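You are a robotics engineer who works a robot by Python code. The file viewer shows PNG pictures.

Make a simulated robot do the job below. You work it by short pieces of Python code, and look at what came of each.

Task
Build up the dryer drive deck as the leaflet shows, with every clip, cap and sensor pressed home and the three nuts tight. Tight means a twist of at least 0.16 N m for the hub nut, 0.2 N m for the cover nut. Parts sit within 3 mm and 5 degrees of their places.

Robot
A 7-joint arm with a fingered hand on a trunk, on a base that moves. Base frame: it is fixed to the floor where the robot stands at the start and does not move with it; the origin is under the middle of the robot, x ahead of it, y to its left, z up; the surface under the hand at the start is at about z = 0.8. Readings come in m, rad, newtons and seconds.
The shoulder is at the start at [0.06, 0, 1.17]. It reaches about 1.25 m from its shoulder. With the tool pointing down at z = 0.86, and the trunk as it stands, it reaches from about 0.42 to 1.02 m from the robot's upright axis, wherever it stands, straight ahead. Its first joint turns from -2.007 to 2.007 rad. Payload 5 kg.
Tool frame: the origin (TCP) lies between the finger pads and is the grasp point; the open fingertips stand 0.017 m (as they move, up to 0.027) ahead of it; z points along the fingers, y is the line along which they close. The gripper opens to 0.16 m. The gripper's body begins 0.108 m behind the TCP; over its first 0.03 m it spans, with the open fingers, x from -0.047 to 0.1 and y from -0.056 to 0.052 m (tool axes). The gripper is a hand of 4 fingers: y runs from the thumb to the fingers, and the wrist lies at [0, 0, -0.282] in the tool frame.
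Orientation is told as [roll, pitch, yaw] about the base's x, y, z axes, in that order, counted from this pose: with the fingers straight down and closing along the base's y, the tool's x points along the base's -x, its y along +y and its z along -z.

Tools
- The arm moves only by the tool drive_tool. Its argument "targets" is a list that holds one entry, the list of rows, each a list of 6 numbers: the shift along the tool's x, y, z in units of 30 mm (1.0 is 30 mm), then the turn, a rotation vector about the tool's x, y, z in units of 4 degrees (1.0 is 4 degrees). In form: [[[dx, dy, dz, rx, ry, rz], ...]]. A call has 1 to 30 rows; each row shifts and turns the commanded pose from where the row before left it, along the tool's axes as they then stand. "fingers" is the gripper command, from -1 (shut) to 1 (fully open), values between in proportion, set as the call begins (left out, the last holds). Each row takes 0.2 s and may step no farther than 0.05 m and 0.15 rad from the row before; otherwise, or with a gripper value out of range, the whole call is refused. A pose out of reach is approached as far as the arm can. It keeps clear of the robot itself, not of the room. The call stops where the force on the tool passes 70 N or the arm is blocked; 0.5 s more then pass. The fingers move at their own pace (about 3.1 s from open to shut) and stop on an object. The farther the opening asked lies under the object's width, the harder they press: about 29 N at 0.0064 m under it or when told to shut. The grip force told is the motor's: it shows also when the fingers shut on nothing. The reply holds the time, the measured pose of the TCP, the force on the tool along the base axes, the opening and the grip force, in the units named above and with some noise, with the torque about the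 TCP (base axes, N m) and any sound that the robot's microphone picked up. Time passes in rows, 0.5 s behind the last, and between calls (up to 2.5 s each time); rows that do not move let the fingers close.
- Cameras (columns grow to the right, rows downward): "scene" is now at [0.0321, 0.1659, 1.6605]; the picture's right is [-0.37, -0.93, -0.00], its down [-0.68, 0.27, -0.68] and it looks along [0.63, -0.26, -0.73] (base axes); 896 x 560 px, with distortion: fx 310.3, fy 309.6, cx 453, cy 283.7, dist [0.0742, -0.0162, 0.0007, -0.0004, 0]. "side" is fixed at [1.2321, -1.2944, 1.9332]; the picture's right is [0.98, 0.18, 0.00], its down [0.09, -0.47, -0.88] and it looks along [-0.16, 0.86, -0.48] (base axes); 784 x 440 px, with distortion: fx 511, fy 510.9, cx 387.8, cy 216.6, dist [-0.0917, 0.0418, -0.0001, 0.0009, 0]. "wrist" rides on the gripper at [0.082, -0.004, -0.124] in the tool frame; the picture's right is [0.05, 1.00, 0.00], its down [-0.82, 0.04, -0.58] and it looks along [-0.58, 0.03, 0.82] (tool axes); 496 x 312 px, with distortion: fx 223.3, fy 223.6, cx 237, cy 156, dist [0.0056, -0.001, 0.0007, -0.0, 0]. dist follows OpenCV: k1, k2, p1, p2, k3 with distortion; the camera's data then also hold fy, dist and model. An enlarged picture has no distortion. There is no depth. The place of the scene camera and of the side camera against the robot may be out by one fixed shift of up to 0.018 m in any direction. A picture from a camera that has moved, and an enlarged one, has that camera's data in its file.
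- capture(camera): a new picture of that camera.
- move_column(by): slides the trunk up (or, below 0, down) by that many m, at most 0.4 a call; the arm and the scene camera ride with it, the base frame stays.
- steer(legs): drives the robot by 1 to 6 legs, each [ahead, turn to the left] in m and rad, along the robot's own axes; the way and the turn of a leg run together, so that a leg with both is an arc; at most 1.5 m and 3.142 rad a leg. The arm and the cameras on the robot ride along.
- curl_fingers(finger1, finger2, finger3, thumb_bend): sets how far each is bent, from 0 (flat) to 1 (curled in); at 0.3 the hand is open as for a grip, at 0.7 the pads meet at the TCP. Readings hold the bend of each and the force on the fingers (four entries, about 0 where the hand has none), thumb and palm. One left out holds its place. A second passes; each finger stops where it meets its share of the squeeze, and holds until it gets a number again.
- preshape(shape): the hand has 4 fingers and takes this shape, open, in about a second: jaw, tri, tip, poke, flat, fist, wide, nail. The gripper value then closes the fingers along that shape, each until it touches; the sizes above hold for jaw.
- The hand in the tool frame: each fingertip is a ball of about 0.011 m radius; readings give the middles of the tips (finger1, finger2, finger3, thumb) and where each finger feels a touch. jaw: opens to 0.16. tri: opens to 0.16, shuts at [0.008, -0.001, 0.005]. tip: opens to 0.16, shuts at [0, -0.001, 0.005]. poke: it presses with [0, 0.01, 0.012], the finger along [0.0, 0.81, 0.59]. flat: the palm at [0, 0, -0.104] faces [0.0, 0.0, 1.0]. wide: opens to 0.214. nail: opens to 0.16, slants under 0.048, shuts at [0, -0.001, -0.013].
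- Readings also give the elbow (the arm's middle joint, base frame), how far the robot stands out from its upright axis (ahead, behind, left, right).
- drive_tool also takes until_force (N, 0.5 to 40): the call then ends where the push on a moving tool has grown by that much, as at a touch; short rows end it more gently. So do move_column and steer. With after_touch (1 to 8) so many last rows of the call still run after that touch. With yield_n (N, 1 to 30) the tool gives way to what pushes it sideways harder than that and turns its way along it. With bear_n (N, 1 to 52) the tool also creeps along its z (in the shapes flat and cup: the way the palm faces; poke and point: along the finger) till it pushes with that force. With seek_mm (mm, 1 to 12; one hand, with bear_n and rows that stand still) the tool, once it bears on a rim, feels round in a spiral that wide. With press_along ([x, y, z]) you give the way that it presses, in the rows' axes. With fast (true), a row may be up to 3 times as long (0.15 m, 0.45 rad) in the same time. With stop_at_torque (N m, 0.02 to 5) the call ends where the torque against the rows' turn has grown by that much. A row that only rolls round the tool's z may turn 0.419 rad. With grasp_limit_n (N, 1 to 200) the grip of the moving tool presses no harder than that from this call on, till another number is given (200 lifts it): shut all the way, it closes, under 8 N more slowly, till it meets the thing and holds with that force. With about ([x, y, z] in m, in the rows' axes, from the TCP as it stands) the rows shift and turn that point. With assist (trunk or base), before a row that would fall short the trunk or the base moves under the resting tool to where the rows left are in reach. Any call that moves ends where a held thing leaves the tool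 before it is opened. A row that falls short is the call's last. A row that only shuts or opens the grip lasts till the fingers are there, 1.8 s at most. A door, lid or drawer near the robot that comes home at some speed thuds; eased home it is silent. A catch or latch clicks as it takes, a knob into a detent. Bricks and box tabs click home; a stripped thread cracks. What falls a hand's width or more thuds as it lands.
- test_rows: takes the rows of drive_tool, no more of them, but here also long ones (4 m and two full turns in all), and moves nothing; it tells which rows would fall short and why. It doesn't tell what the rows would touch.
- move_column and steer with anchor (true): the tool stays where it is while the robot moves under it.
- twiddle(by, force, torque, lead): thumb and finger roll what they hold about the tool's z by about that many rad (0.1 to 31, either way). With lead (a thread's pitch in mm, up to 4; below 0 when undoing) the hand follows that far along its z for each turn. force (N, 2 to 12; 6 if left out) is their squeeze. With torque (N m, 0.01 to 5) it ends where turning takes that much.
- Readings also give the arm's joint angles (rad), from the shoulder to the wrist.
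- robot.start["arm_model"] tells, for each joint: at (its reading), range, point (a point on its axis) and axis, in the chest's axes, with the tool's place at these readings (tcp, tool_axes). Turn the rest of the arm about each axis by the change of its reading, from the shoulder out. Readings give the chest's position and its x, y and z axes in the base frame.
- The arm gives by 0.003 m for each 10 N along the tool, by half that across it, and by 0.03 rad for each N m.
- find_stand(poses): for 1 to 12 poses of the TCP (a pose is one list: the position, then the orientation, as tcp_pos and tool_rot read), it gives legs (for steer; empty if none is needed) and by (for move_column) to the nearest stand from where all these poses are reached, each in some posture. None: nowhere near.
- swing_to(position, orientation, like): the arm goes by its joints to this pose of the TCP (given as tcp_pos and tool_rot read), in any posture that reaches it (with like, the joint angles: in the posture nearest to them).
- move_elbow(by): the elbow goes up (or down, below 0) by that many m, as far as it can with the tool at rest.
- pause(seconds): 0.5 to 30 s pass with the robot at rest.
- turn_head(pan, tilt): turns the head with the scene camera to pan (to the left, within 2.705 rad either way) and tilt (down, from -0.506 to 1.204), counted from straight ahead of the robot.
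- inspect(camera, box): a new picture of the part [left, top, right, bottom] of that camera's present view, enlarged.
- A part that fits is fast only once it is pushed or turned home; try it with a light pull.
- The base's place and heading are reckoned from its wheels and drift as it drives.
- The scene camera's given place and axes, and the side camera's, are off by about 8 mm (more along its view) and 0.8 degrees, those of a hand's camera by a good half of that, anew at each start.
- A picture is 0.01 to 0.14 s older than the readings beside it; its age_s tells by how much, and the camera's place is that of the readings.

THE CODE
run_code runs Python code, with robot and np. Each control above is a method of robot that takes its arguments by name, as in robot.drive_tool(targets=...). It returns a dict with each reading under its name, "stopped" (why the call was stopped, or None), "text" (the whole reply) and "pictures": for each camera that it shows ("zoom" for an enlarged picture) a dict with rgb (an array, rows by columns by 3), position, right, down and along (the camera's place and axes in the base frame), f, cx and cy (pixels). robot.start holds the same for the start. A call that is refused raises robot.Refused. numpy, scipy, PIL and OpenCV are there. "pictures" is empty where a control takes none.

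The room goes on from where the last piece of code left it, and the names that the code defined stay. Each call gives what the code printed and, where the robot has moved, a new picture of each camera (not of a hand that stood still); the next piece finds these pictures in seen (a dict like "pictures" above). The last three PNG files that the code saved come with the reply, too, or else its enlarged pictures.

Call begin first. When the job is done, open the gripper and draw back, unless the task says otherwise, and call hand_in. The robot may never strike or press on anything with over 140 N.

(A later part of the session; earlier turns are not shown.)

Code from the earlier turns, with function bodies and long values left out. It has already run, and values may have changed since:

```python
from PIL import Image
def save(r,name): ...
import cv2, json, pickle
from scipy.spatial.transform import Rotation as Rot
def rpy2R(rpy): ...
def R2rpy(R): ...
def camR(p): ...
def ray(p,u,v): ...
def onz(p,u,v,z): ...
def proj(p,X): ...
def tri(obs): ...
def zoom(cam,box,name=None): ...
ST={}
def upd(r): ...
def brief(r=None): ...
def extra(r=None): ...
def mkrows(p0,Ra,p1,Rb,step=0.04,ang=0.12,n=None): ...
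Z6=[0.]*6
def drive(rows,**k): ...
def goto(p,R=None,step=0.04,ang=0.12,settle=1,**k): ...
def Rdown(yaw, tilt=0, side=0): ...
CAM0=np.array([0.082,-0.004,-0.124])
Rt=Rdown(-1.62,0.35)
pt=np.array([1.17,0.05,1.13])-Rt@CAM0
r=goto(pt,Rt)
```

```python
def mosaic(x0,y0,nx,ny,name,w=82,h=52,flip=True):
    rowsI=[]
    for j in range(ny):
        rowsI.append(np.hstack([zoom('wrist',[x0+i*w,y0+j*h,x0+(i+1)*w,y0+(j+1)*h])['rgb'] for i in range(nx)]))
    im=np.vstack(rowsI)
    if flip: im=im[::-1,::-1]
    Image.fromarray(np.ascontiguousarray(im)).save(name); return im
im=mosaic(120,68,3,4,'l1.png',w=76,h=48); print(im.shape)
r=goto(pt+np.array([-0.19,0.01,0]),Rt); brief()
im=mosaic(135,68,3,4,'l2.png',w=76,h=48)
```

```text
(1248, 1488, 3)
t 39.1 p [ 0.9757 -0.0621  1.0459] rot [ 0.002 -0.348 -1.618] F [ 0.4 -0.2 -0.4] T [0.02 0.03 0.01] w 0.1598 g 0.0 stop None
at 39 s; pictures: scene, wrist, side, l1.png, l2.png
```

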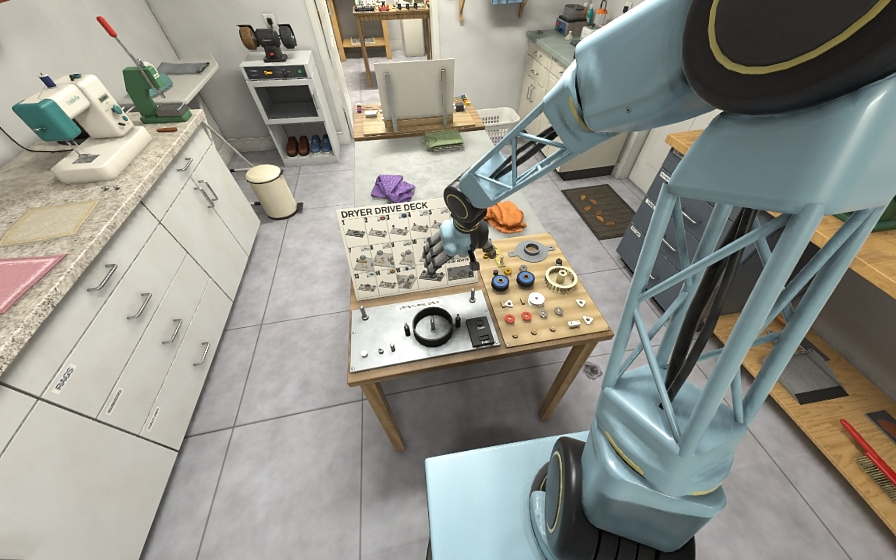

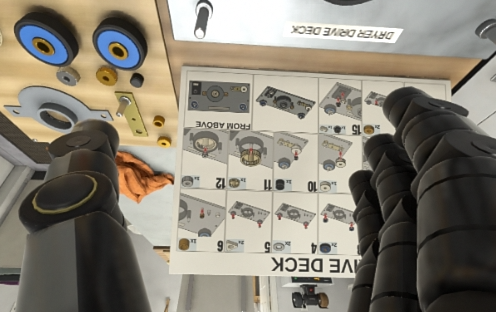

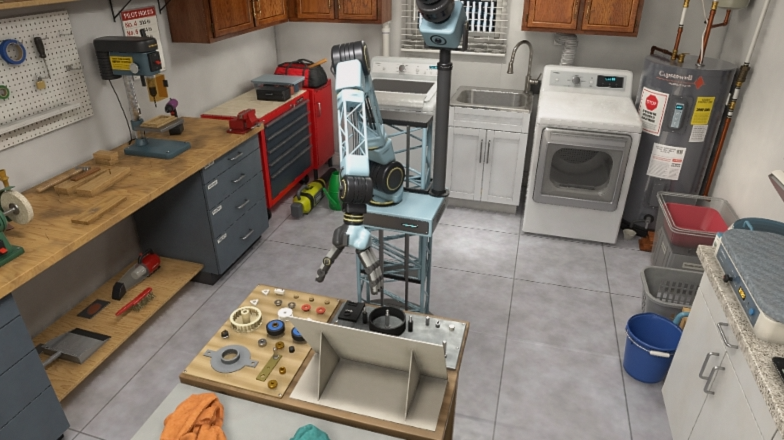

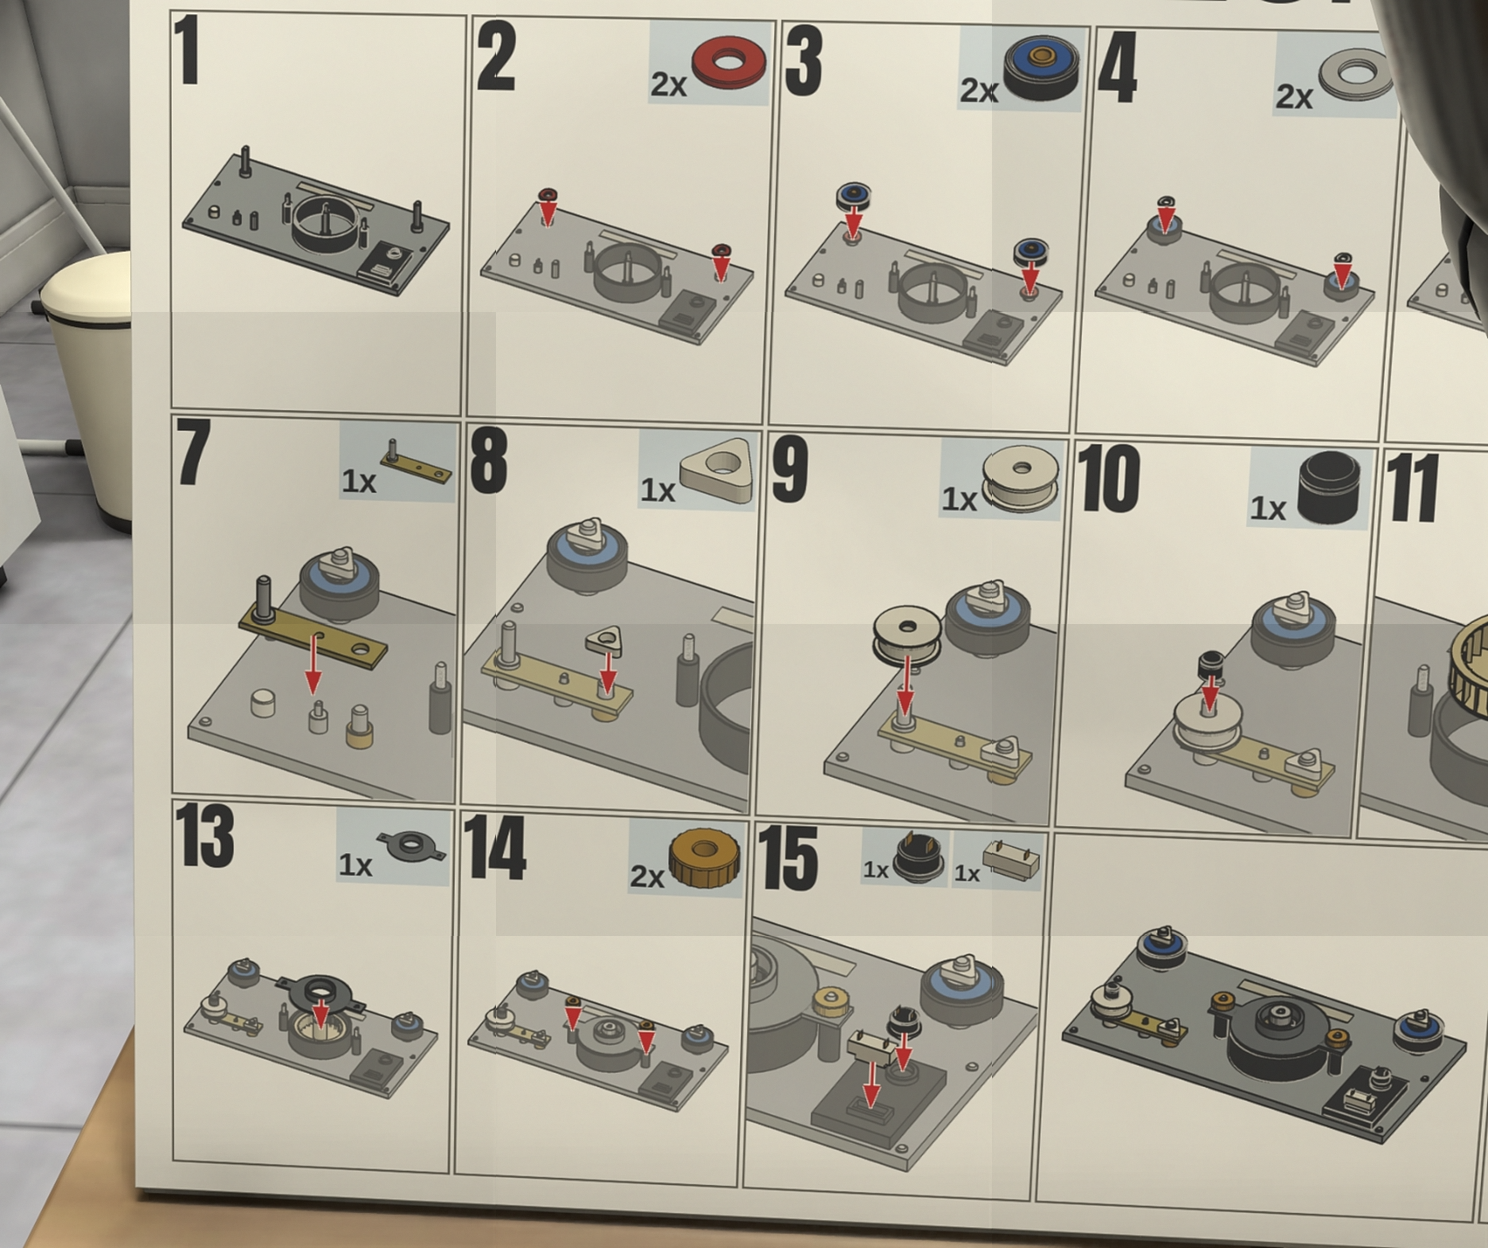

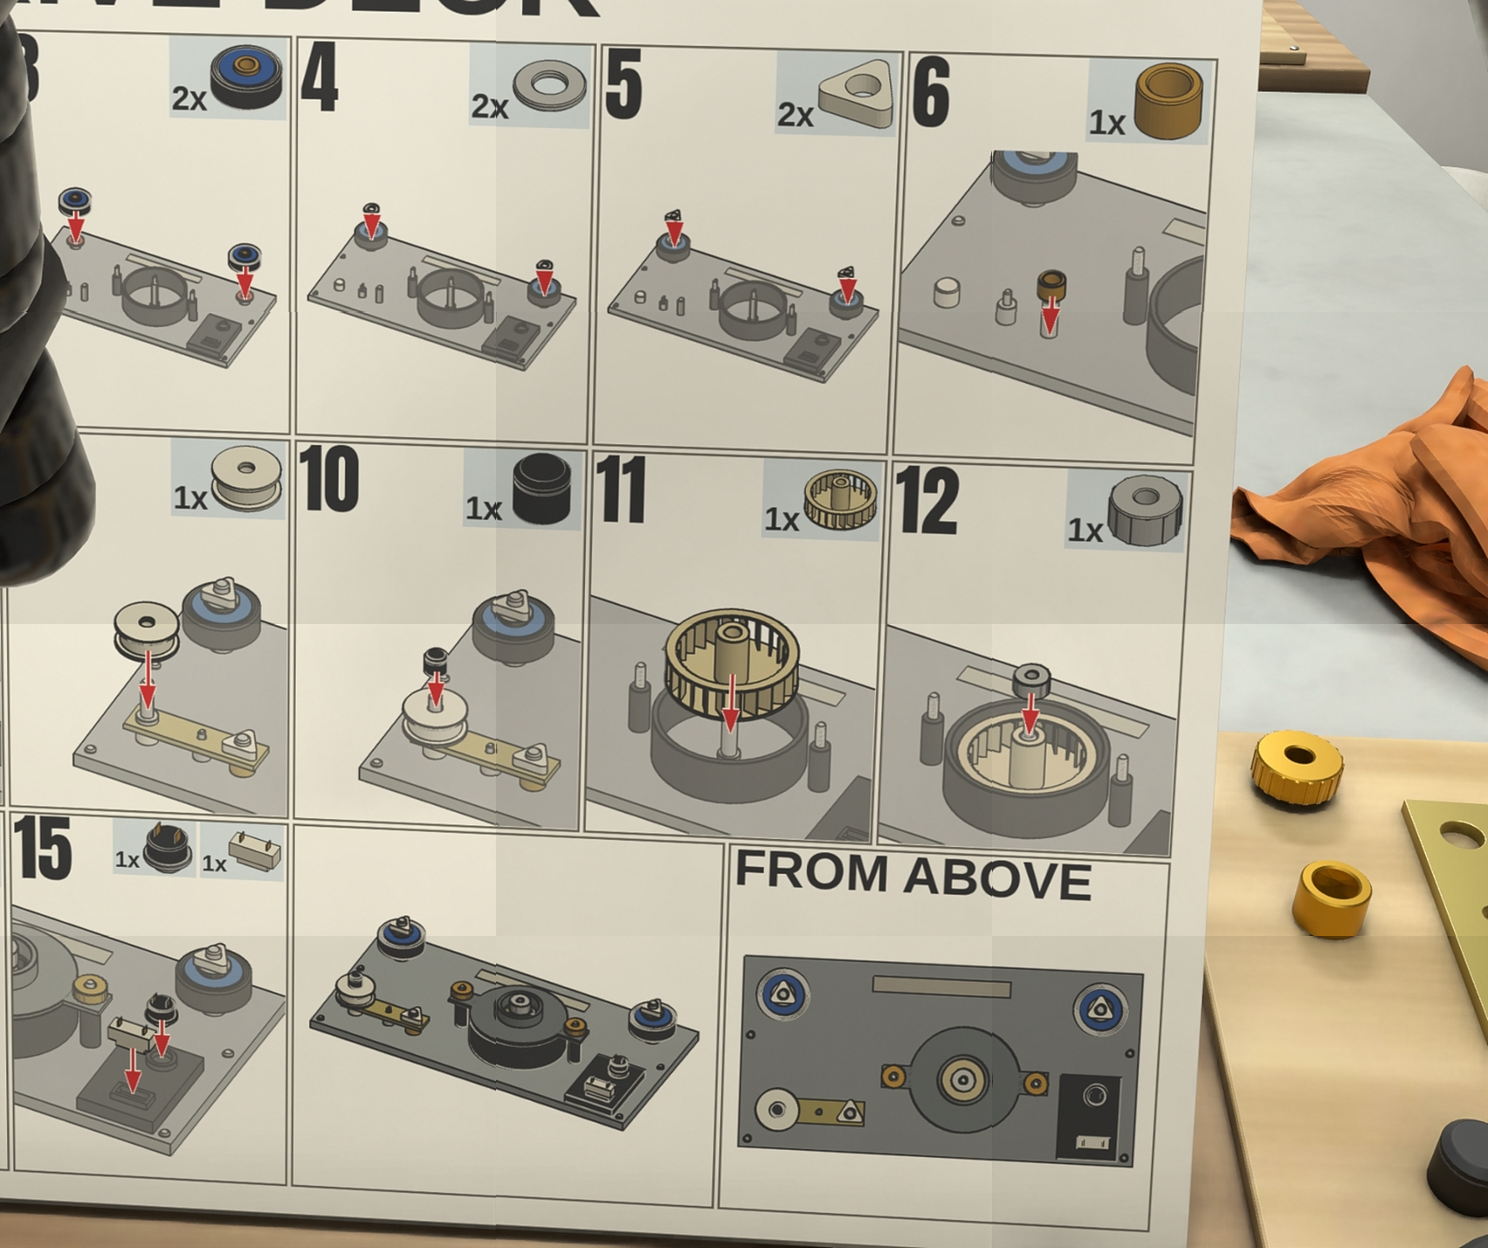

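```python
YAW=-1.62
def campose(c,R): return np.array(c,float)-R@CAM0
def err(p,R): return (ST['p']-p)*1000, Rot.from_matrix(ST['R']@R.T).as_rotvec()*1000
Rv=Rdown(YAW,-0.45)
pv=campose([0.67,-0.03,1.13],Rv); print(pv)
goto(ST['p']+[0,0.05,0.0]); 
r=goto(pv,Rv); brief(); print(err(pv,Rv))
for i in range(2):
    r=drive([Z6]*3); print(err(pv,Rv))
for i in range(3):
    r=goto(pv,Rv); print('corr',err(pv,Rv))
print(r['pictures'].keys())
```

```text
[ 0.673  -0.0501  0.9827]
t 42.2 p [ 0.675  -0.0487  0.98  ] rot [ 0.     0.448 -1.62 ] F [ 0.4 -0.7 -0.6] T [ 0.    0.   -0.01] w 0.1598 g 0.1 stop None
(array([ 1.9836,  1.3736, -2.6774]), array([-1.9976,  0.0984,  0.    ]))
(array([ 0.4836,  0.7736, -1.5774]), array([-2.0419, -0.8014, -0.4341]))
(array([ 0.4836,  0.7736, -1.5774]), array([-2.0419, -0.8014, -0.4341]))
corr (array([ 0.5836,  0.4736, -0.0774]), array([-2.0419, -0.8014, -0.4341]))
corr (array([-0.0164, -0.2264, -0.8774]), array([-2.0419, -0.8014, -0.4341]))
corr (array([-0.2164, -0.0264,  0.9226]), array([ 3.1837,  3.4377, -4.2547]))
dict_keys([])
at 45 s; pictures: scene, wrist, side
```

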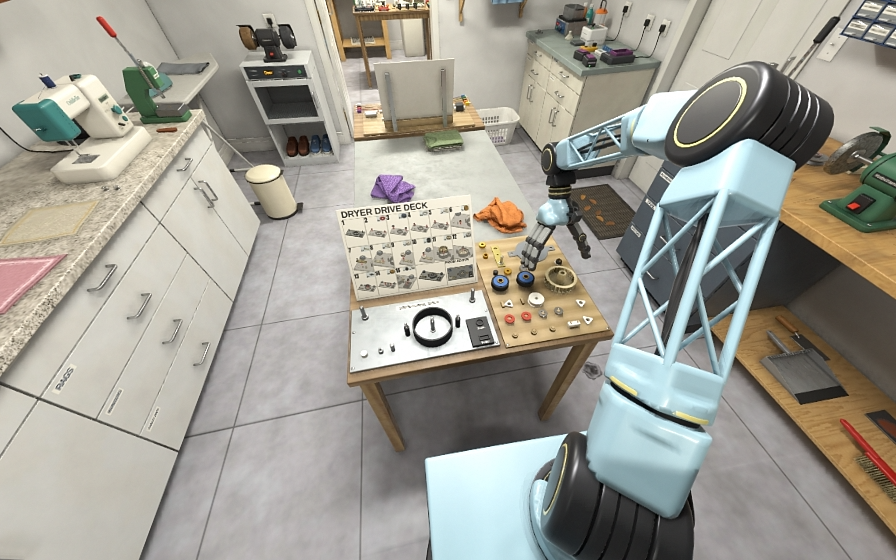

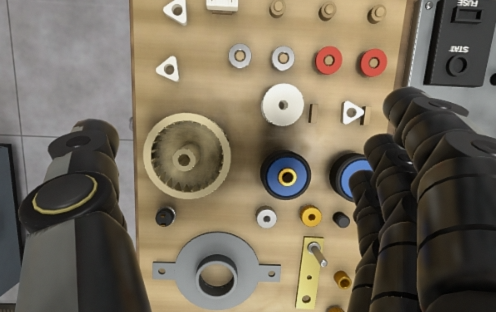

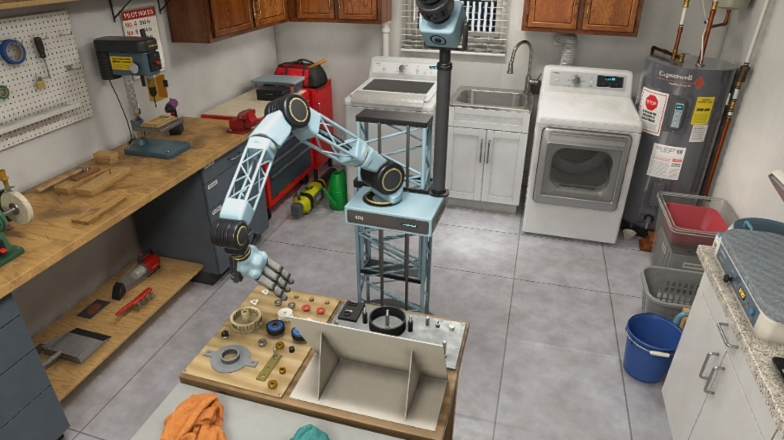

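```python
def cap(cam='wrist'):
    r=robot.capture(camera=cam); upd(r) if 'tcp_pos' in r else None
    p=r['pictures'][cam]; p['tcp']=ST['p'].copy(); p['Rt']=ST['R'].copy(); return p
w=cap()
print(w['position'],ST['p'], ST['R'].T@(w['position']-ST['p']), '\n', ST['R'].T@camR(w))
feat=dict(red1=(373,62,0.815),red2=(328,60,0.815),st1=(283,58,0.815),st2=(239,56,0.815),pul=(283,105,0.822),rol2=(287,177,0.83),nutH=(266,217,0.815),nut1=(311,216,0.813),wheel=(186,158,0.84))
F={k:onz(w,*v) for k,v in feat.items()}
for k in F: print(k,F[k])
def zat(w,X,hw=41.4,cam='wrist'):
    u,v=proj(w,X)[0]; H,W=w['rgb'].shape[:2]
    hh=hw*H/W
    u=np.clip(u,hw,W-hw); v=np.clip(v,hh,H-hh)
    p=zoom(cam,[u-hw,v-hh,u+hw,v+hh]); p['tcp']=ST['p'].copy(); p['Rt']=ST['R'].copy(); return p
def inview(w,X,m=25):
    c=(np.array(X)-w['position'])@camR(w)
    if c[2]<0.03: return False
    u,v=proj(w,X)[0]
    if not(m<u<496-m and m<v<312-m): return False
    if v>70 and not(150<u<335): return False
    return True
ctr=np.array([0.70,-0.03,0.815])
def lookpose(X,R,d,up=0.25):
    # put X at distance d on a ray 'up' rad above the picture's centre
    a=np.array([-0.58,0.03,0.82]);a/=np.linalg.norm(a); dn=np.array([-0.82,0.04,-0.58]); dn/=np.linalg.norm(dn)
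    dirn=R@(a*np.cos(up)-dn*np.sin(up))
    return np.array(X)-dirn*d-R@CAM0
CAL=[]
views=[(YAW,-0.45,0,0.26),(YAW,0.0,0,0.27),(YAW,0.3,0,0.30),(YAW-0.8,0.1,0,0.28),(YAW-1.5,0.0,0,0.28),(YAW-0.8,-0.4,0,0.26),(YAW,-0.2,0.35,0.3),(YAW,-0.2,-0.35,0.3),(YAW+0.8,-0.2,0,0.28),(YAW+1.5,0,0,0.29)]
for v in views:
    R=Rdown(*v[:3]); p=lookpose(ctr,R,v[3],0.15); print(p, R2rpy(R))
```

```text
[ 0.6695 -0.0295  1.1299] [ 0.6728 -0.0501  0.9836] [ 0.0824 -0.0049 -0.1226] 
 [[ 0.0532 -0.816  -0.5755]
 [ 0.9986  0.0439  0.03  ]
 [ 0.0007 -0.5763  0.8172]]
red1 [0.8594 0.046  0.815 ]
red2 [0.7982 0.0487 0.815 ]
st1 [0.7375 0.0513 0.815 ]
st2 [0.6786 0.0539 0.815 ]
pul [ 0.7377 -0.0105  0.822 ]
rol2 [ 0.7442 -0.1085  0.83  ]
nutH [ 0.7182 -0.1737  0.815 ]
nut1 [ 0.7867 -0.1739  0.813 ]
wheel [ 0.6079 -0.0789  0.84  ]
[ 0.6971 -0.0457  0.9275] [ 0.    0.45 -1.62]
[0.6996 0.0092 0.9321] [ 0.    0.   -1.62]
[0.7015 0.0629 0.9369] [ 0.   -0.3  -1.62]
[0.7404 0.009  0.9361] [-0.   -0.1  -2.42]
[ 0.7436 -0.0265  0.9411] [ 0.    0.   -3.12]
[ 0.6909 -0.0351  0.9282] [ 0.    0.4  -2.42]
[ 0.7476 -0.0078  0.959 ] [-0.35  0.2  -1.62]
[ 0.649  -0.0025  0.9569] [ 0.35  0.2  -1.62]
[ 0.686  -0.0188  0.9472] [ 0.    0.2  -0.82]
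[ 0.6518 -0.0271  0.95  ] [ 0.    0.   -0.12]
at 45 s; pictures: none, as the robot has not moved
```

```python
print(robot.capture(camera='wrist').keys())
def hold(n=2): return drive([Z6]*n)
for v in views:
    R=Rdown(*v[:3]); p=lookpose(ctr,R,v[3]+0.01,0.15)
    r=goto(p,R,settle=3)
    if r['stopped']: break
    hold(1)
    w=cap(); Zs={}
    for k in F:
        if inview(w,F[k]): Zs[k]=zat(w,F[k])
    CAL.append((w,Zs))
    print(np.round(ST['R'].T@(w['position']-ST['p']),4), (ST['R'].T@camR(w))[:,0],(ST['R'].T@camR(w))[:,2], list(Zs), r['joint angles'][-1], r['chest position'][2])
im=np.vstack([np.hstack([CAL[i+j*4][0]['rgb'] if i+j*4<len(CAL) else 0*w['rgb'] for i in range(4)]) for j in range(3)])
Image.fromarray(im).save('cal.png')
```

```text
dict_keys(['stopped', 'text', 'taken', 'pictures'])
[ 0.0809 -0.0044 -0.1248] [0.0491 0.9988 0.0005] [-0.5763  0.0279  0.8168] ['red1', 'red2', 'st1', 'st2', 'pul', 'rol2', 'nutH', 'nut1', 'wheel'] -1.496 1.1488
[ 0.0817 -0.0055 -0.1245] [0.0511 0.9987 0.0008] [-0.5786  0.029   0.8151] ['red1', 'red2', 'st1', 'st2', 'pul', 'rol2', 'nutH', 'nut1', 'wheel'] -1.478 1.1489
[ 0.0821 -0.0038 -0.1238] [ 0.0499  0.9988 -0.0012] [-0.5781  0.0298  0.8154] ['red1', 'red2', 'st1', 'st2', 'pul', 'rol2', 'nutH', 'nut1', 'wheel'] -1.55 1.1489
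[ 0.0823 -0.0057 -0.1219] [ 0.0506  0.9987 -0.0001] [-0.5759  0.0293  0.817 ] ['st1', 'st2', 'pul', 'rol2', 'nutH', 'wheel'] -0.714 1.1489
[ 0.0816 -0.0039 -0.1226] [ 0.0506  0.9987 -0.0005] [-0.5767  0.0296  0.8164] ['red2', 'st1', 'st2', 'pul', 'rol2', 'nut1', 'wheel'] -0.215 1.1489
[ 0.081  -0.0034 -0.1232] [0.0514 0.9987 0.0013] [-0.5768  0.0286  0.8164] ['st1', 'st2', 'pul', 'rol2', 'nutH', 'wheel'] -1.026 1.1487
[ 0.0826 -0.0054 -0.1234] [0.0528 0.9986 0.0016] [-0.5769  0.0292  0.8163] ['red2', 'st1', 'st2', 'pul', 'rol2', 'nutH', 'nut1', 'wheel'] -1.155 1.1489
[ 0.0818 -0.0062 -0.1234] [ 0.0512  0.9987 -0.0021] [-0.5752  0.0312  0.8174] ['red1', 'red2', 'st1', 'st2', 'pul', 'rol2', 'nutH', 'nut1', 'wheel'] -1.827 1.1489
[ 0.0808 -0.0036 -0.1234] [ 0.0502  0.9987 -0.0019] [-0.5774  0.0306  0.8159] ['red2', 'st1', 'st2', 'pul', 'rol2', 'nutH', 'nut1'] -2.117 1.1489
[ 0.083  -0.0042 -0.123 ] [0.0506 0.9987 0.0014] [-0.5789  0.0282  0.8149] ['red1', 'red2', 'st1', 'st2', 'pul', 'rol2', 'wheel'] -2.889 1.1492
at 68 s; pictures: scene, wrist, side, cal.png
```

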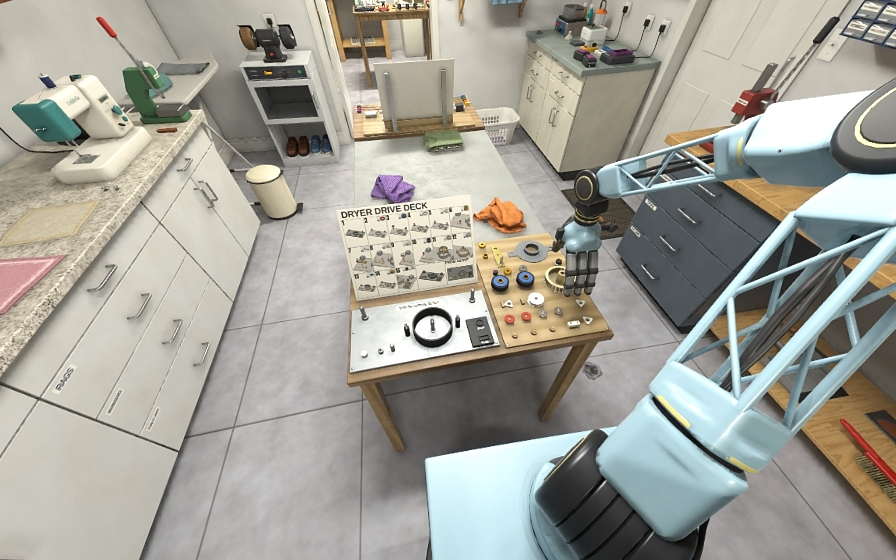

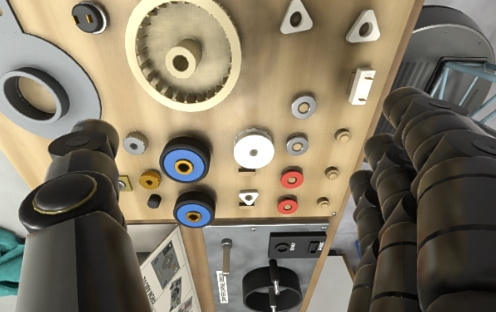

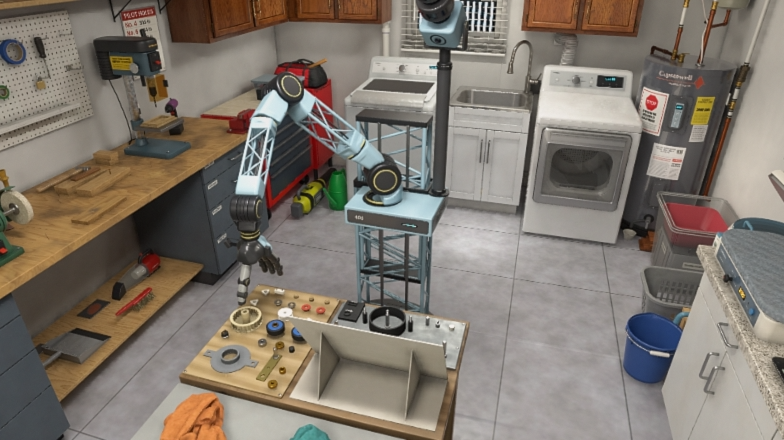

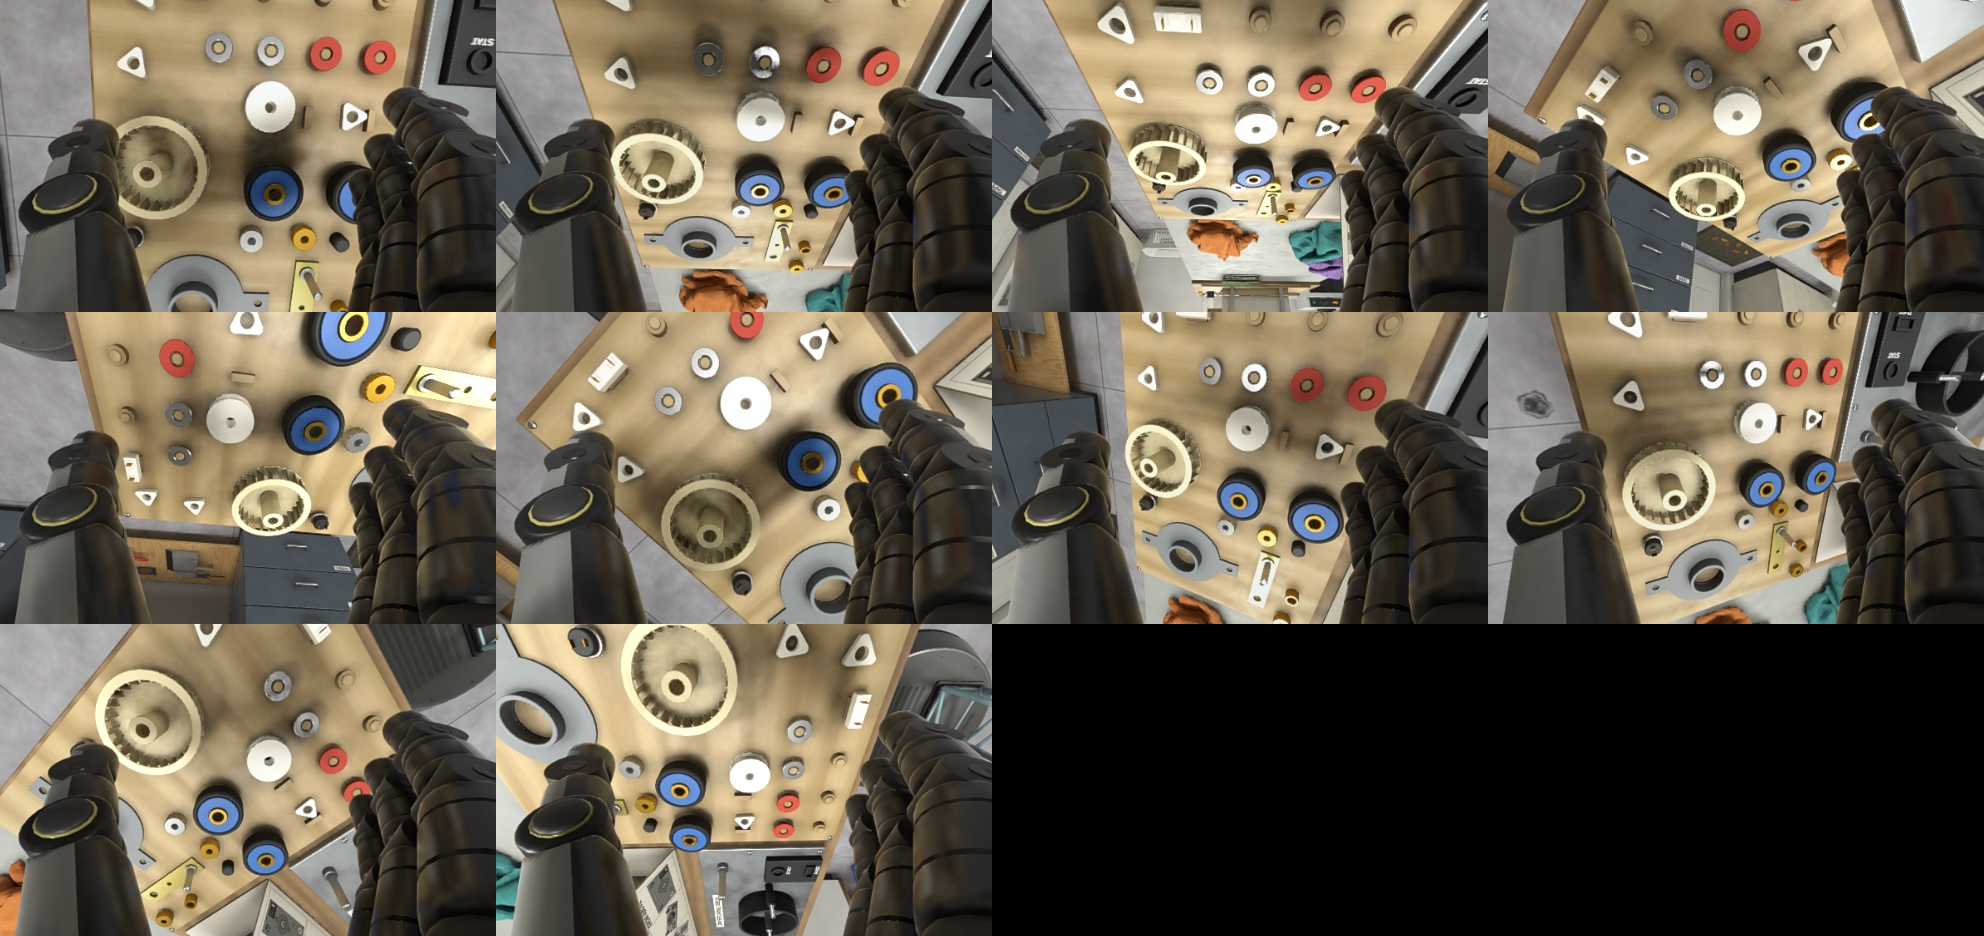

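```python
def tile(ims,nx,name,scale=1):
    ims=[i['rgb'] if isinstance(i,dict) else i for i in ims]
    H=max(i.shape[0] for i in ims);W=max(i.shape[1] for i in ims)
    ny=(len(ims)+nx-1)//nx; out=np.zeros((ny*H,nx*W,3),np.uint8)
    for n,i in enumerate(ims): out[n//nx*H:n//nx*H+i.shape[0],n%nx*W:n%nx*W+i.shape[1]]=i
    if scale!=1: out=cv2.resize(out,None,fx=scale,fy=scale,interpolation=cv2.INTER_CUBIC)
    Image.fromarray(out).save(name)
tile([CAL[2][1][k] for k in F],3,'a.png')
tile([CAL[0][1][k] for k in F],3,'b.png')
print({k:v for k,v in CAL[0][1]['red1'].items() if k!='rgb'}, CAL[0][0]['position'])
```

```text
{'position': array([ 0.6929, -0.0266,  1.0835]), 'right': array([0.9998, 0.0015, 0.0183]), 'down': array([-0.0015, -0.9867,  0.1626]), 'along': array([ 0.0183, -0.1626, -0.9865]), 'f': 1339.3, 'cx': -598.4, 'cy': 759.7, 'age_s': 0.031, 'tcp': array([ 0.6961, -0.045 ,  0.9359]), 'Rt': array([[ 0.0398,  0.9991,  0.0163],
       [ 0.8987, -0.0429,  0.4365],
       [ 0.4368, -0.0027, -0.8996]])} [ 0.6929 -0.0266  1.0835]
at 68 s; pictures: a.png, b.png
```

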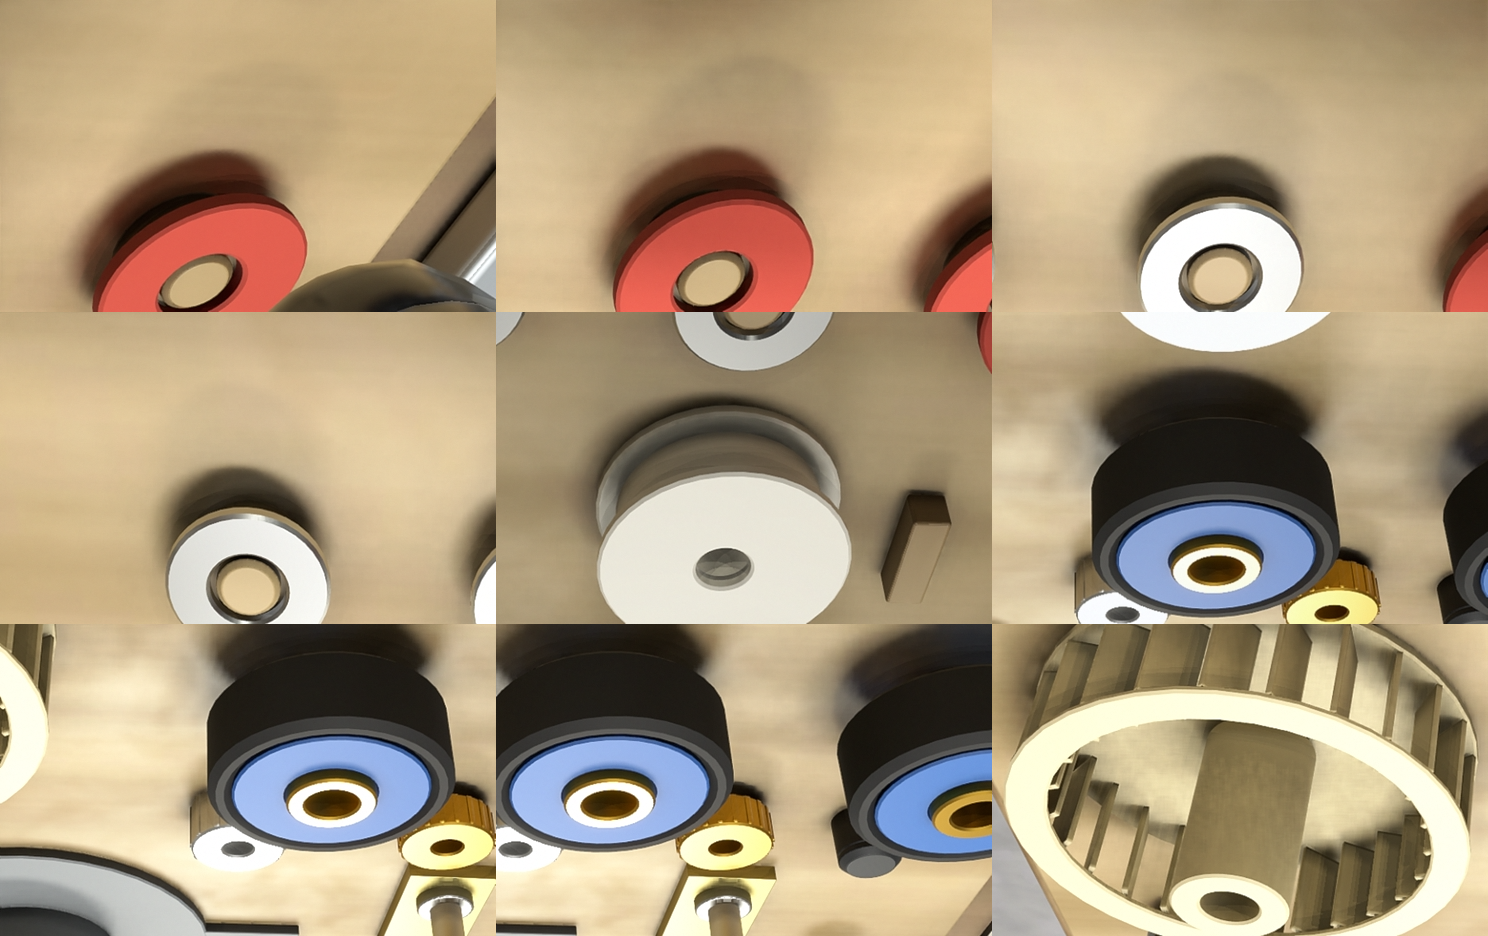

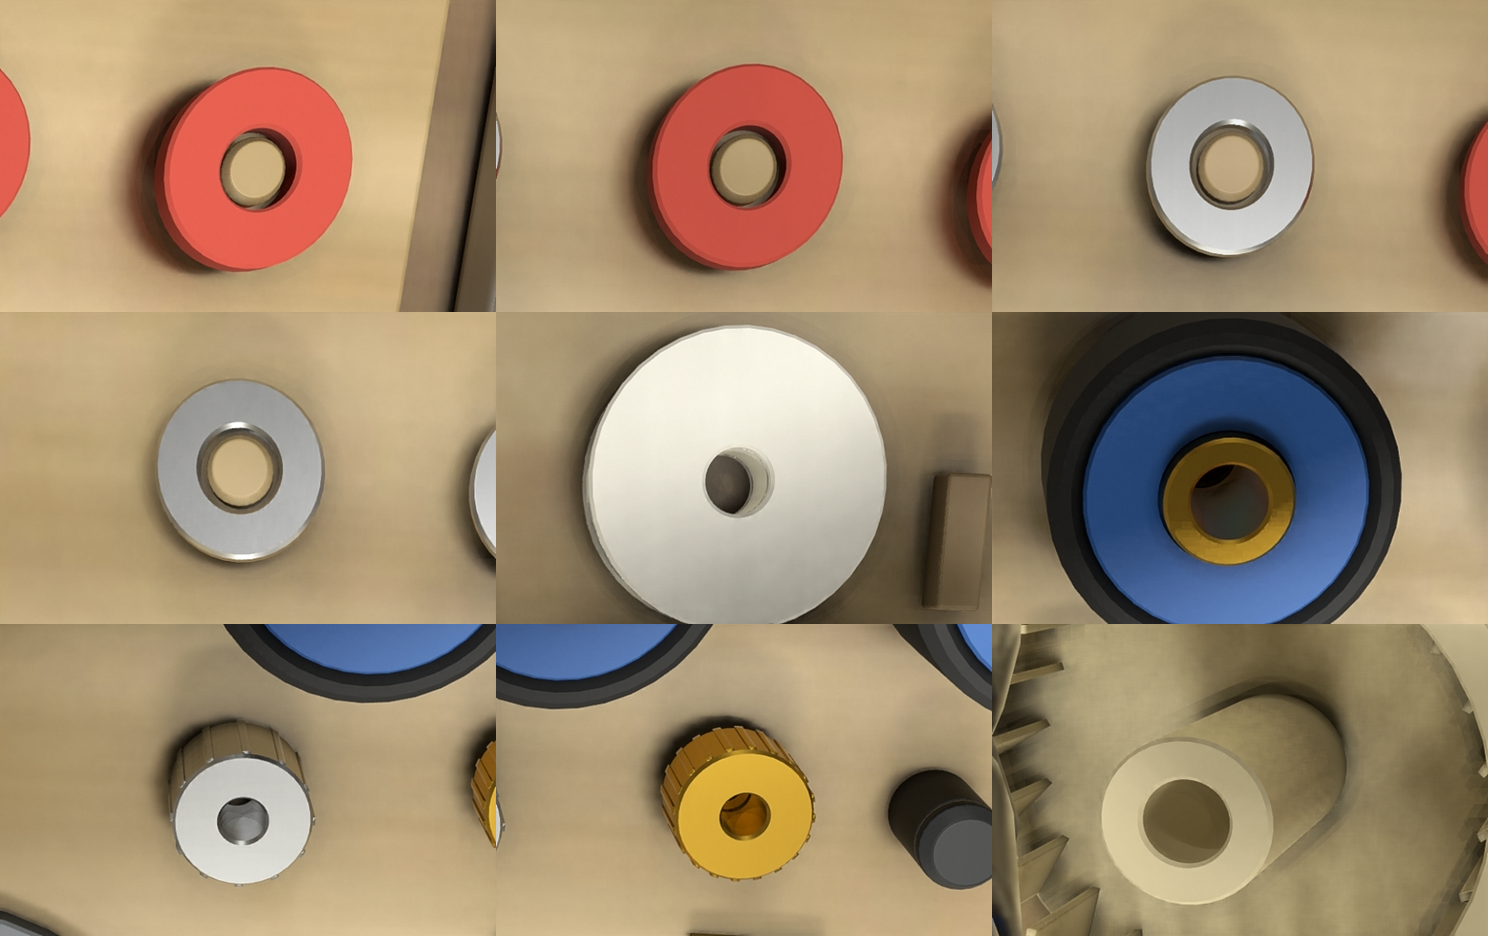

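```python
from scipy.optimize import least_squares
from scipy import ndimage as ndi
A={'red1':((198,281),(258,168)),'red2':((216,279),(252,165)),'st1':((230,277),(239,165)),'st2':((248,274),(240,157)),'pul':((228,257),(243,171)),'rol2':((225,257),(238,189)),'nutH':((237,226),(242,197)),'nut1':((230,223),(248,192)),'wheel':((239,283),(195,197))}
for k,(a,b) in A.items():
    F[k]=tri([(CAL[2][1][k],*a),(CAL[0][1][k],*b)]); print(k,F[k])
def sample(p,X,img=None):
    sh=X.shape[:-1]; uv=proj(p,X.reshape(-1,3))
    img=p['rgb'].astype(np.float32) if img is None else img
    out=np.stack([ndi.map_coordinates(img[...,c],[uv[:,1],uv[:,0]],order=1,cval=np.nan) for c in range(3)],-1)
    return out.reshape(*sh,3)
def rect(p,c,half,res=0.0001,yaw=None):
    # ortho picture of plane z=c[2]; as seen from the robot: right=-x, up=-y
    n=int(2*half/res); g=(np.arange(n)-(n-1)/2)*res
    X=np.stack([c[0]-g[None,:]+0*g[:,None],c[1]+g[:,None]+0*g[None,:],np.full((n,n),c[2])],-1)
    return np.nan_to_num(sample(p,X)).astype(np.uint8)
ims=[]
for k in ['red2','st1','pul','rol2','nutH','wheel']:
    for w,Zs in CAL:
        ims.append(rect(Zs[k],F[k],0.018,0.0002) if k in Zs else np.zeros((180,180,3),np.uint8))
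tile(ims,10,'a.png')
```

```text
red1 [0.846  0.0373 0.8396]
red2 [0.7894 0.0404 0.8399]
st1 [0.7328 0.043  0.8397]
st2 [0.679  0.0459 0.8394]
pul [ 0.7323 -0.0147  0.8479]
rol2 [ 0.7356 -0.1023  0.8659]
nutH [ 0.7142 -0.167   0.8431]
nut1 [ 0.7765 -0.1657  0.8423]
wheel [ 0.6128 -0.0775  0.8775]
at 68 s; pictures: a.png
```

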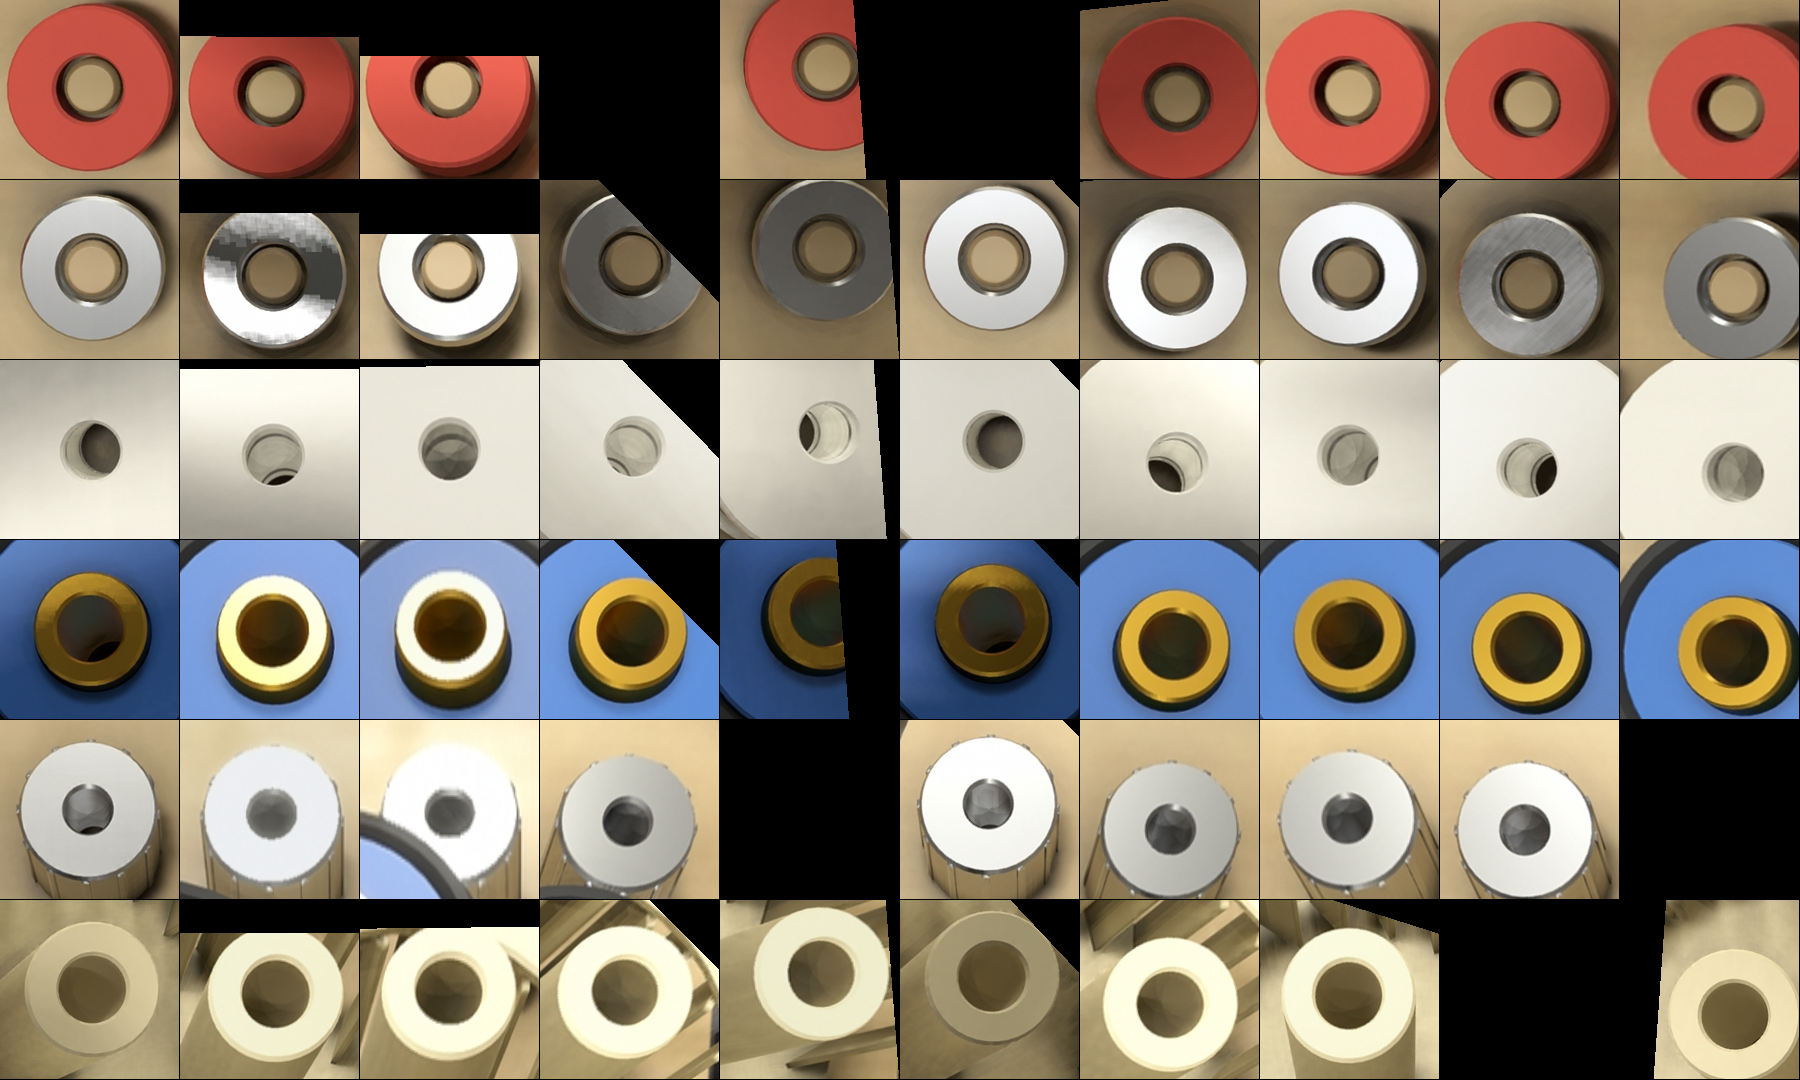

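```python
def findcircle(p,c,rlo,rhi,search=0.005,res=0.0001,angs=None,sign=0,ret_img=False,sig=1.0):
    half=rhi+search+0.001
    n=int(2*half/res); g=(np.arange(n)-(n-1)/2)*res
    X=np.stack([c[0]+g[None,:]+0*g[:,None],c[1]+g[:,None]+0*g[None,:],np.full((n,n),c[2])],-1)
    I=sample(p,X); valid=ndi.binary_erosion(~np.isnan(I[...,0]),iterations=4); I=np.sqrt(np.nan_to_num(I)+10)
    gx=np.stack([ndi.gaussian_filter(I[...,k],sig,order=(0,1)) for k in range(3)],-1)*valid[...,None]
    gy=np.stack([ndi.gaussian_filter(I[...,k],sig,order=(1,0)) for k in range(3)],-1)*valid[...,None]
    th=np.radians(np.arange(0,360,3.)) if angs is None else np.radians(angs)
    cs,sn=np.cos(th),np.sin(th)
    def sc(cx,cy,r,order=0):
        xs=(cx[...,None]+r[...,None]*cs)/res+(n-1)/2; ys=(cy[...,None]+r[...,None]*sn)/res+(n-1)/2
        if order==0:
            xi=np.clip(np.rint(xs).astype(int),0,n-1); yi=np.clip(np.rint(ys).astype(int),0,n-1)
            a=gx[yi,xi];b=gy[yi,xi]
        else:
            a=np.stack([ndi.map_coordinates(gx[...,k],[ys,xs],order=1) for k in range(3)],-1); b=np.stack([ndi.map_coordinates(gy[...,k],[ys,xs],order=1) for k in range(3)],-1)
        rad=a*cs[:,None]+b*sn[:,None]; tan=-a*sn[:,None]+b*cs[:,None]
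        m=np.linalg.norm(rad,axis=-1) if sign==0 else np.maximum(sign*rad.sum(-1)/1.732,0)
        m=np.maximum(m-np.linalg.norm(tan,axis=-1),0)
        return np.sqrt(m).mean(-1)
    s=np.arange(-search,search+1e-9,2*res); rr=np.arange(rlo,rhi+1e-9,2*res)
    best=(-1,)
    CX,CY=np.meshgrid(s,s)
    for r_ in rr:
        S_=sc(CX,CY,np.full(CX.shape,r_)); i=np.unravel_index(S_.argmax(),S_.shape)
        if S_[i]>best[0]: best=(S_[i],CX[i],CY[i],r_)
    _,x,y,r_=best
    for st in (res*0.7,res*0.25):
        d=np.arange(-3,4)*st; a,b,cc=np.meshgrid(x+d,y+d,np.clip(r_+d,rlo,rhi)); S_=sc(a,b,cc,1); i=np.unravel_index(S_.argmax(),S_.shape); x,y,r_=a[i],b[i],cc[i]
    return np.array([c[0]+x,c[1]+y,c[2]]),r_,S_[i]
RR={'red1':(.0062,.0072,1),'red2':(.0062,.0072,1),'st1':(.0068,.0077,0),'st2':(.0068,.0077,0),'pul':(.0058,.0066,1),'rol2':(.0066,.0076,1),'nutH':(.0047,.0055,1),'nut1':(.0047,.0055,1),'wheel':(.0064,.0072,1)}
OBS=[]
for i,(w,Zs) in enumerate(CAL):
    for k,p in Zs.items():
        c,r_,s=findcircle(p,F[k],RR[k][0],RR[k][1],0.006,sign=RR[k][2])
        u,v=proj(p,c)[0]
        ok=(30<u<466 and 30<v<282)
        OBS.append((i,k,p,u,v,r_,s,ok))
    print(i,[(o[1],round(o[5]*1e3,2),round(o[6],2),int(o[7])) for o in OBS if o[0]==i])
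```

```text
0 [('red1', np.float64(6.7), np.float64(1.19), 1), ('red2', np.float64(6.69), np.float64(1.15), 1), ('st1', np.float64(7.33), np.float64(1.39), 1), ('st2', np.float64(7.35), np.float64(1.2), 1), ('pul', np.float64(6.0), np.float64(0.87), 1), ('rol2', np.float64(6.69), np.float64(0.87), 1), ('nutH', np.float64(5.12), np.float64(1.49), 1), ('nut1', np.float64(5.12), np.float64(1.42), 1), ('wheel', np.float64(6.73), np.float64(1.23), 1)]
1 [('red1', np.float64(6.7), np.float64(1.27), 1), ('red2', np.float64(6.7), np.float64(1.13), 1), ('st1', np.float64(6.9), np.float64(1.09), 1), ('st2', np.float64(6.8), np.float64(1.13), 1), ('pul', np.float64(6.15), np.float64(0.93), 1), ('rol2', np.float64(7.27), np.float64(1.6), 1), ('nutH', np.float64(5.06), np.float64(1.03), 1), ('nut1', np.float64(5.06), np.float64(1.47), 1), ('wheel', np.float64(6.73), np.float64(1.47), 1)]
2 [('red1', np.float64(6.64), np.float64(0.85), 0), ('red2', np.float64(6.64), np.float64(0.94), 0), ('st1', np.float64(7.24), np.float64(1.41), 1), ('st2', np.float64(7.29), np.float64(1.38), 1), ('pul', np.float64(5.8), np.float64(0.98), 1), ('rol2', np.float64(7.17), np.float64(1.35), 1), ('nutH', np.float64(4.94), np.float64(0.98), 1), ('nut1', np.float64(5.0), np.float64(1.22), 1), ('wheel', np.float64(6.6), np.float64(1.25), 0)]
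3 [('st1', np.float64(6.9), np.float64(0.79), 1), ('st2', np.float64(6.8), np.float64(0.91), 1), ('pul', np.float64(6.09), np.float64(0.71), 1), ('rol2', np.float64(7.2), np.float64(1.31), 1), ('nutH', np.float64(5.0), np.float64(1.2), 1), ('wheel', np.float64(6.56), np.float64(1.27), 1)]
4 [('red2', np.float64(6.95), np.float64(0.71), 1), ('st1', np.float64(7.35), np.float64(0.74), 1), ('st2', np.float64(6.8), np.float64(0.86), 1), ('pul', np.float64(6.04), np.float64(0.72), 1), ('rol2', np.float64(7.07), np.float64(0.52), 0), ('nut1', np.float64(5.07), np.float64(1.53), 1), ('wheel', np.float64(6.6), np.float64(1.32), 1)]
5 [('st1', np.float64(7.33), np.float64(1.62), 1), ('st2', np.float64(7.35), np.float64(1.31), 1), ('pul', np.float64(5.8), np.float64(0.92), 1), ('rol2', np.float64(6.64), np.float64(0.78), 1), ('nutH', np.float64(5.07), np.float64(1.6), 1), ('wheel', np.float64(7.09), np.float64(0.91), 1)]
6 [('red2', np.float64(6.97), np.float64(0.74), 1), ('st1', np.float64(7.24), np.float64(1.72), 1), ('st2', np.float64(7.3), np.float64(1.16), 1), ('pul', np.float64(6.02), np.float64(0.92), 1), ('rol2', np.float64(7.24), np.float64(1.29), 1), ('nutH', np.float64(5.07), np.float64(1.19), 1), ('nut1', np.float64(5.03), np.float64(1.57), 1), ('wheel', np.float64(6.62), np.float64(1.38), 1)]
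7 [('red1', np.float64(6.68), np.float64(1.05), 1), ('red2', np.float64(6.68), np.float64(1.16), 1), ('st1', np.float64(7.27), np.float64(1.66), 1), ('st2', np.float64(7.04), np.float64(1.17), 1), ('pul', np.float64(6.13), np.float64(0.8), 1), ('rol2', np.float64(7.27), np.float64(1.15), 1), ('nutH', np.float64(5.1), np.float64(1.22), 1), ('nut1', np.float64(5.1), np.float64(0.89), 1), ('wheel', np.float64(6.67), np.float64(1.51), 1)]
8 [('red2', np.float64(6.67), np.float64(1.14), 1), ('st1', np.float64(7.27), np.float64(1.23), 1), ('st2', np.float64(6.8), np.float64(1.07), 1), ('pul', np.float64(6.04), np.float64(0.94), 1), ('rol2', np.float64(7.27), np.float64(1.49), 1), ('nutH', np.float64(5.1), np.float64(1.53), 1), ('nut1', np.float64(5.12), np.float64(1.13), 1)]
9 [('red1', np.float64(6.7), np.float64(0.87), 1), ('red2', np.float64(6.7), np.float64(1.0), 1), ('st1', np.float64(7.27), np.float64(1.1), 1), ('st2', np.float64(7.29), np.float64(1.21), 1), ('pul', np.float64(5.8), np.float64(0.9), 1), ('rol2', np.float64(6.7), np.float64(1.22), 1), ('wheel', np.float64(6.67), np.float64(1.45), 1)]
at 68 s; pictures: none, as the robot has not moved
```

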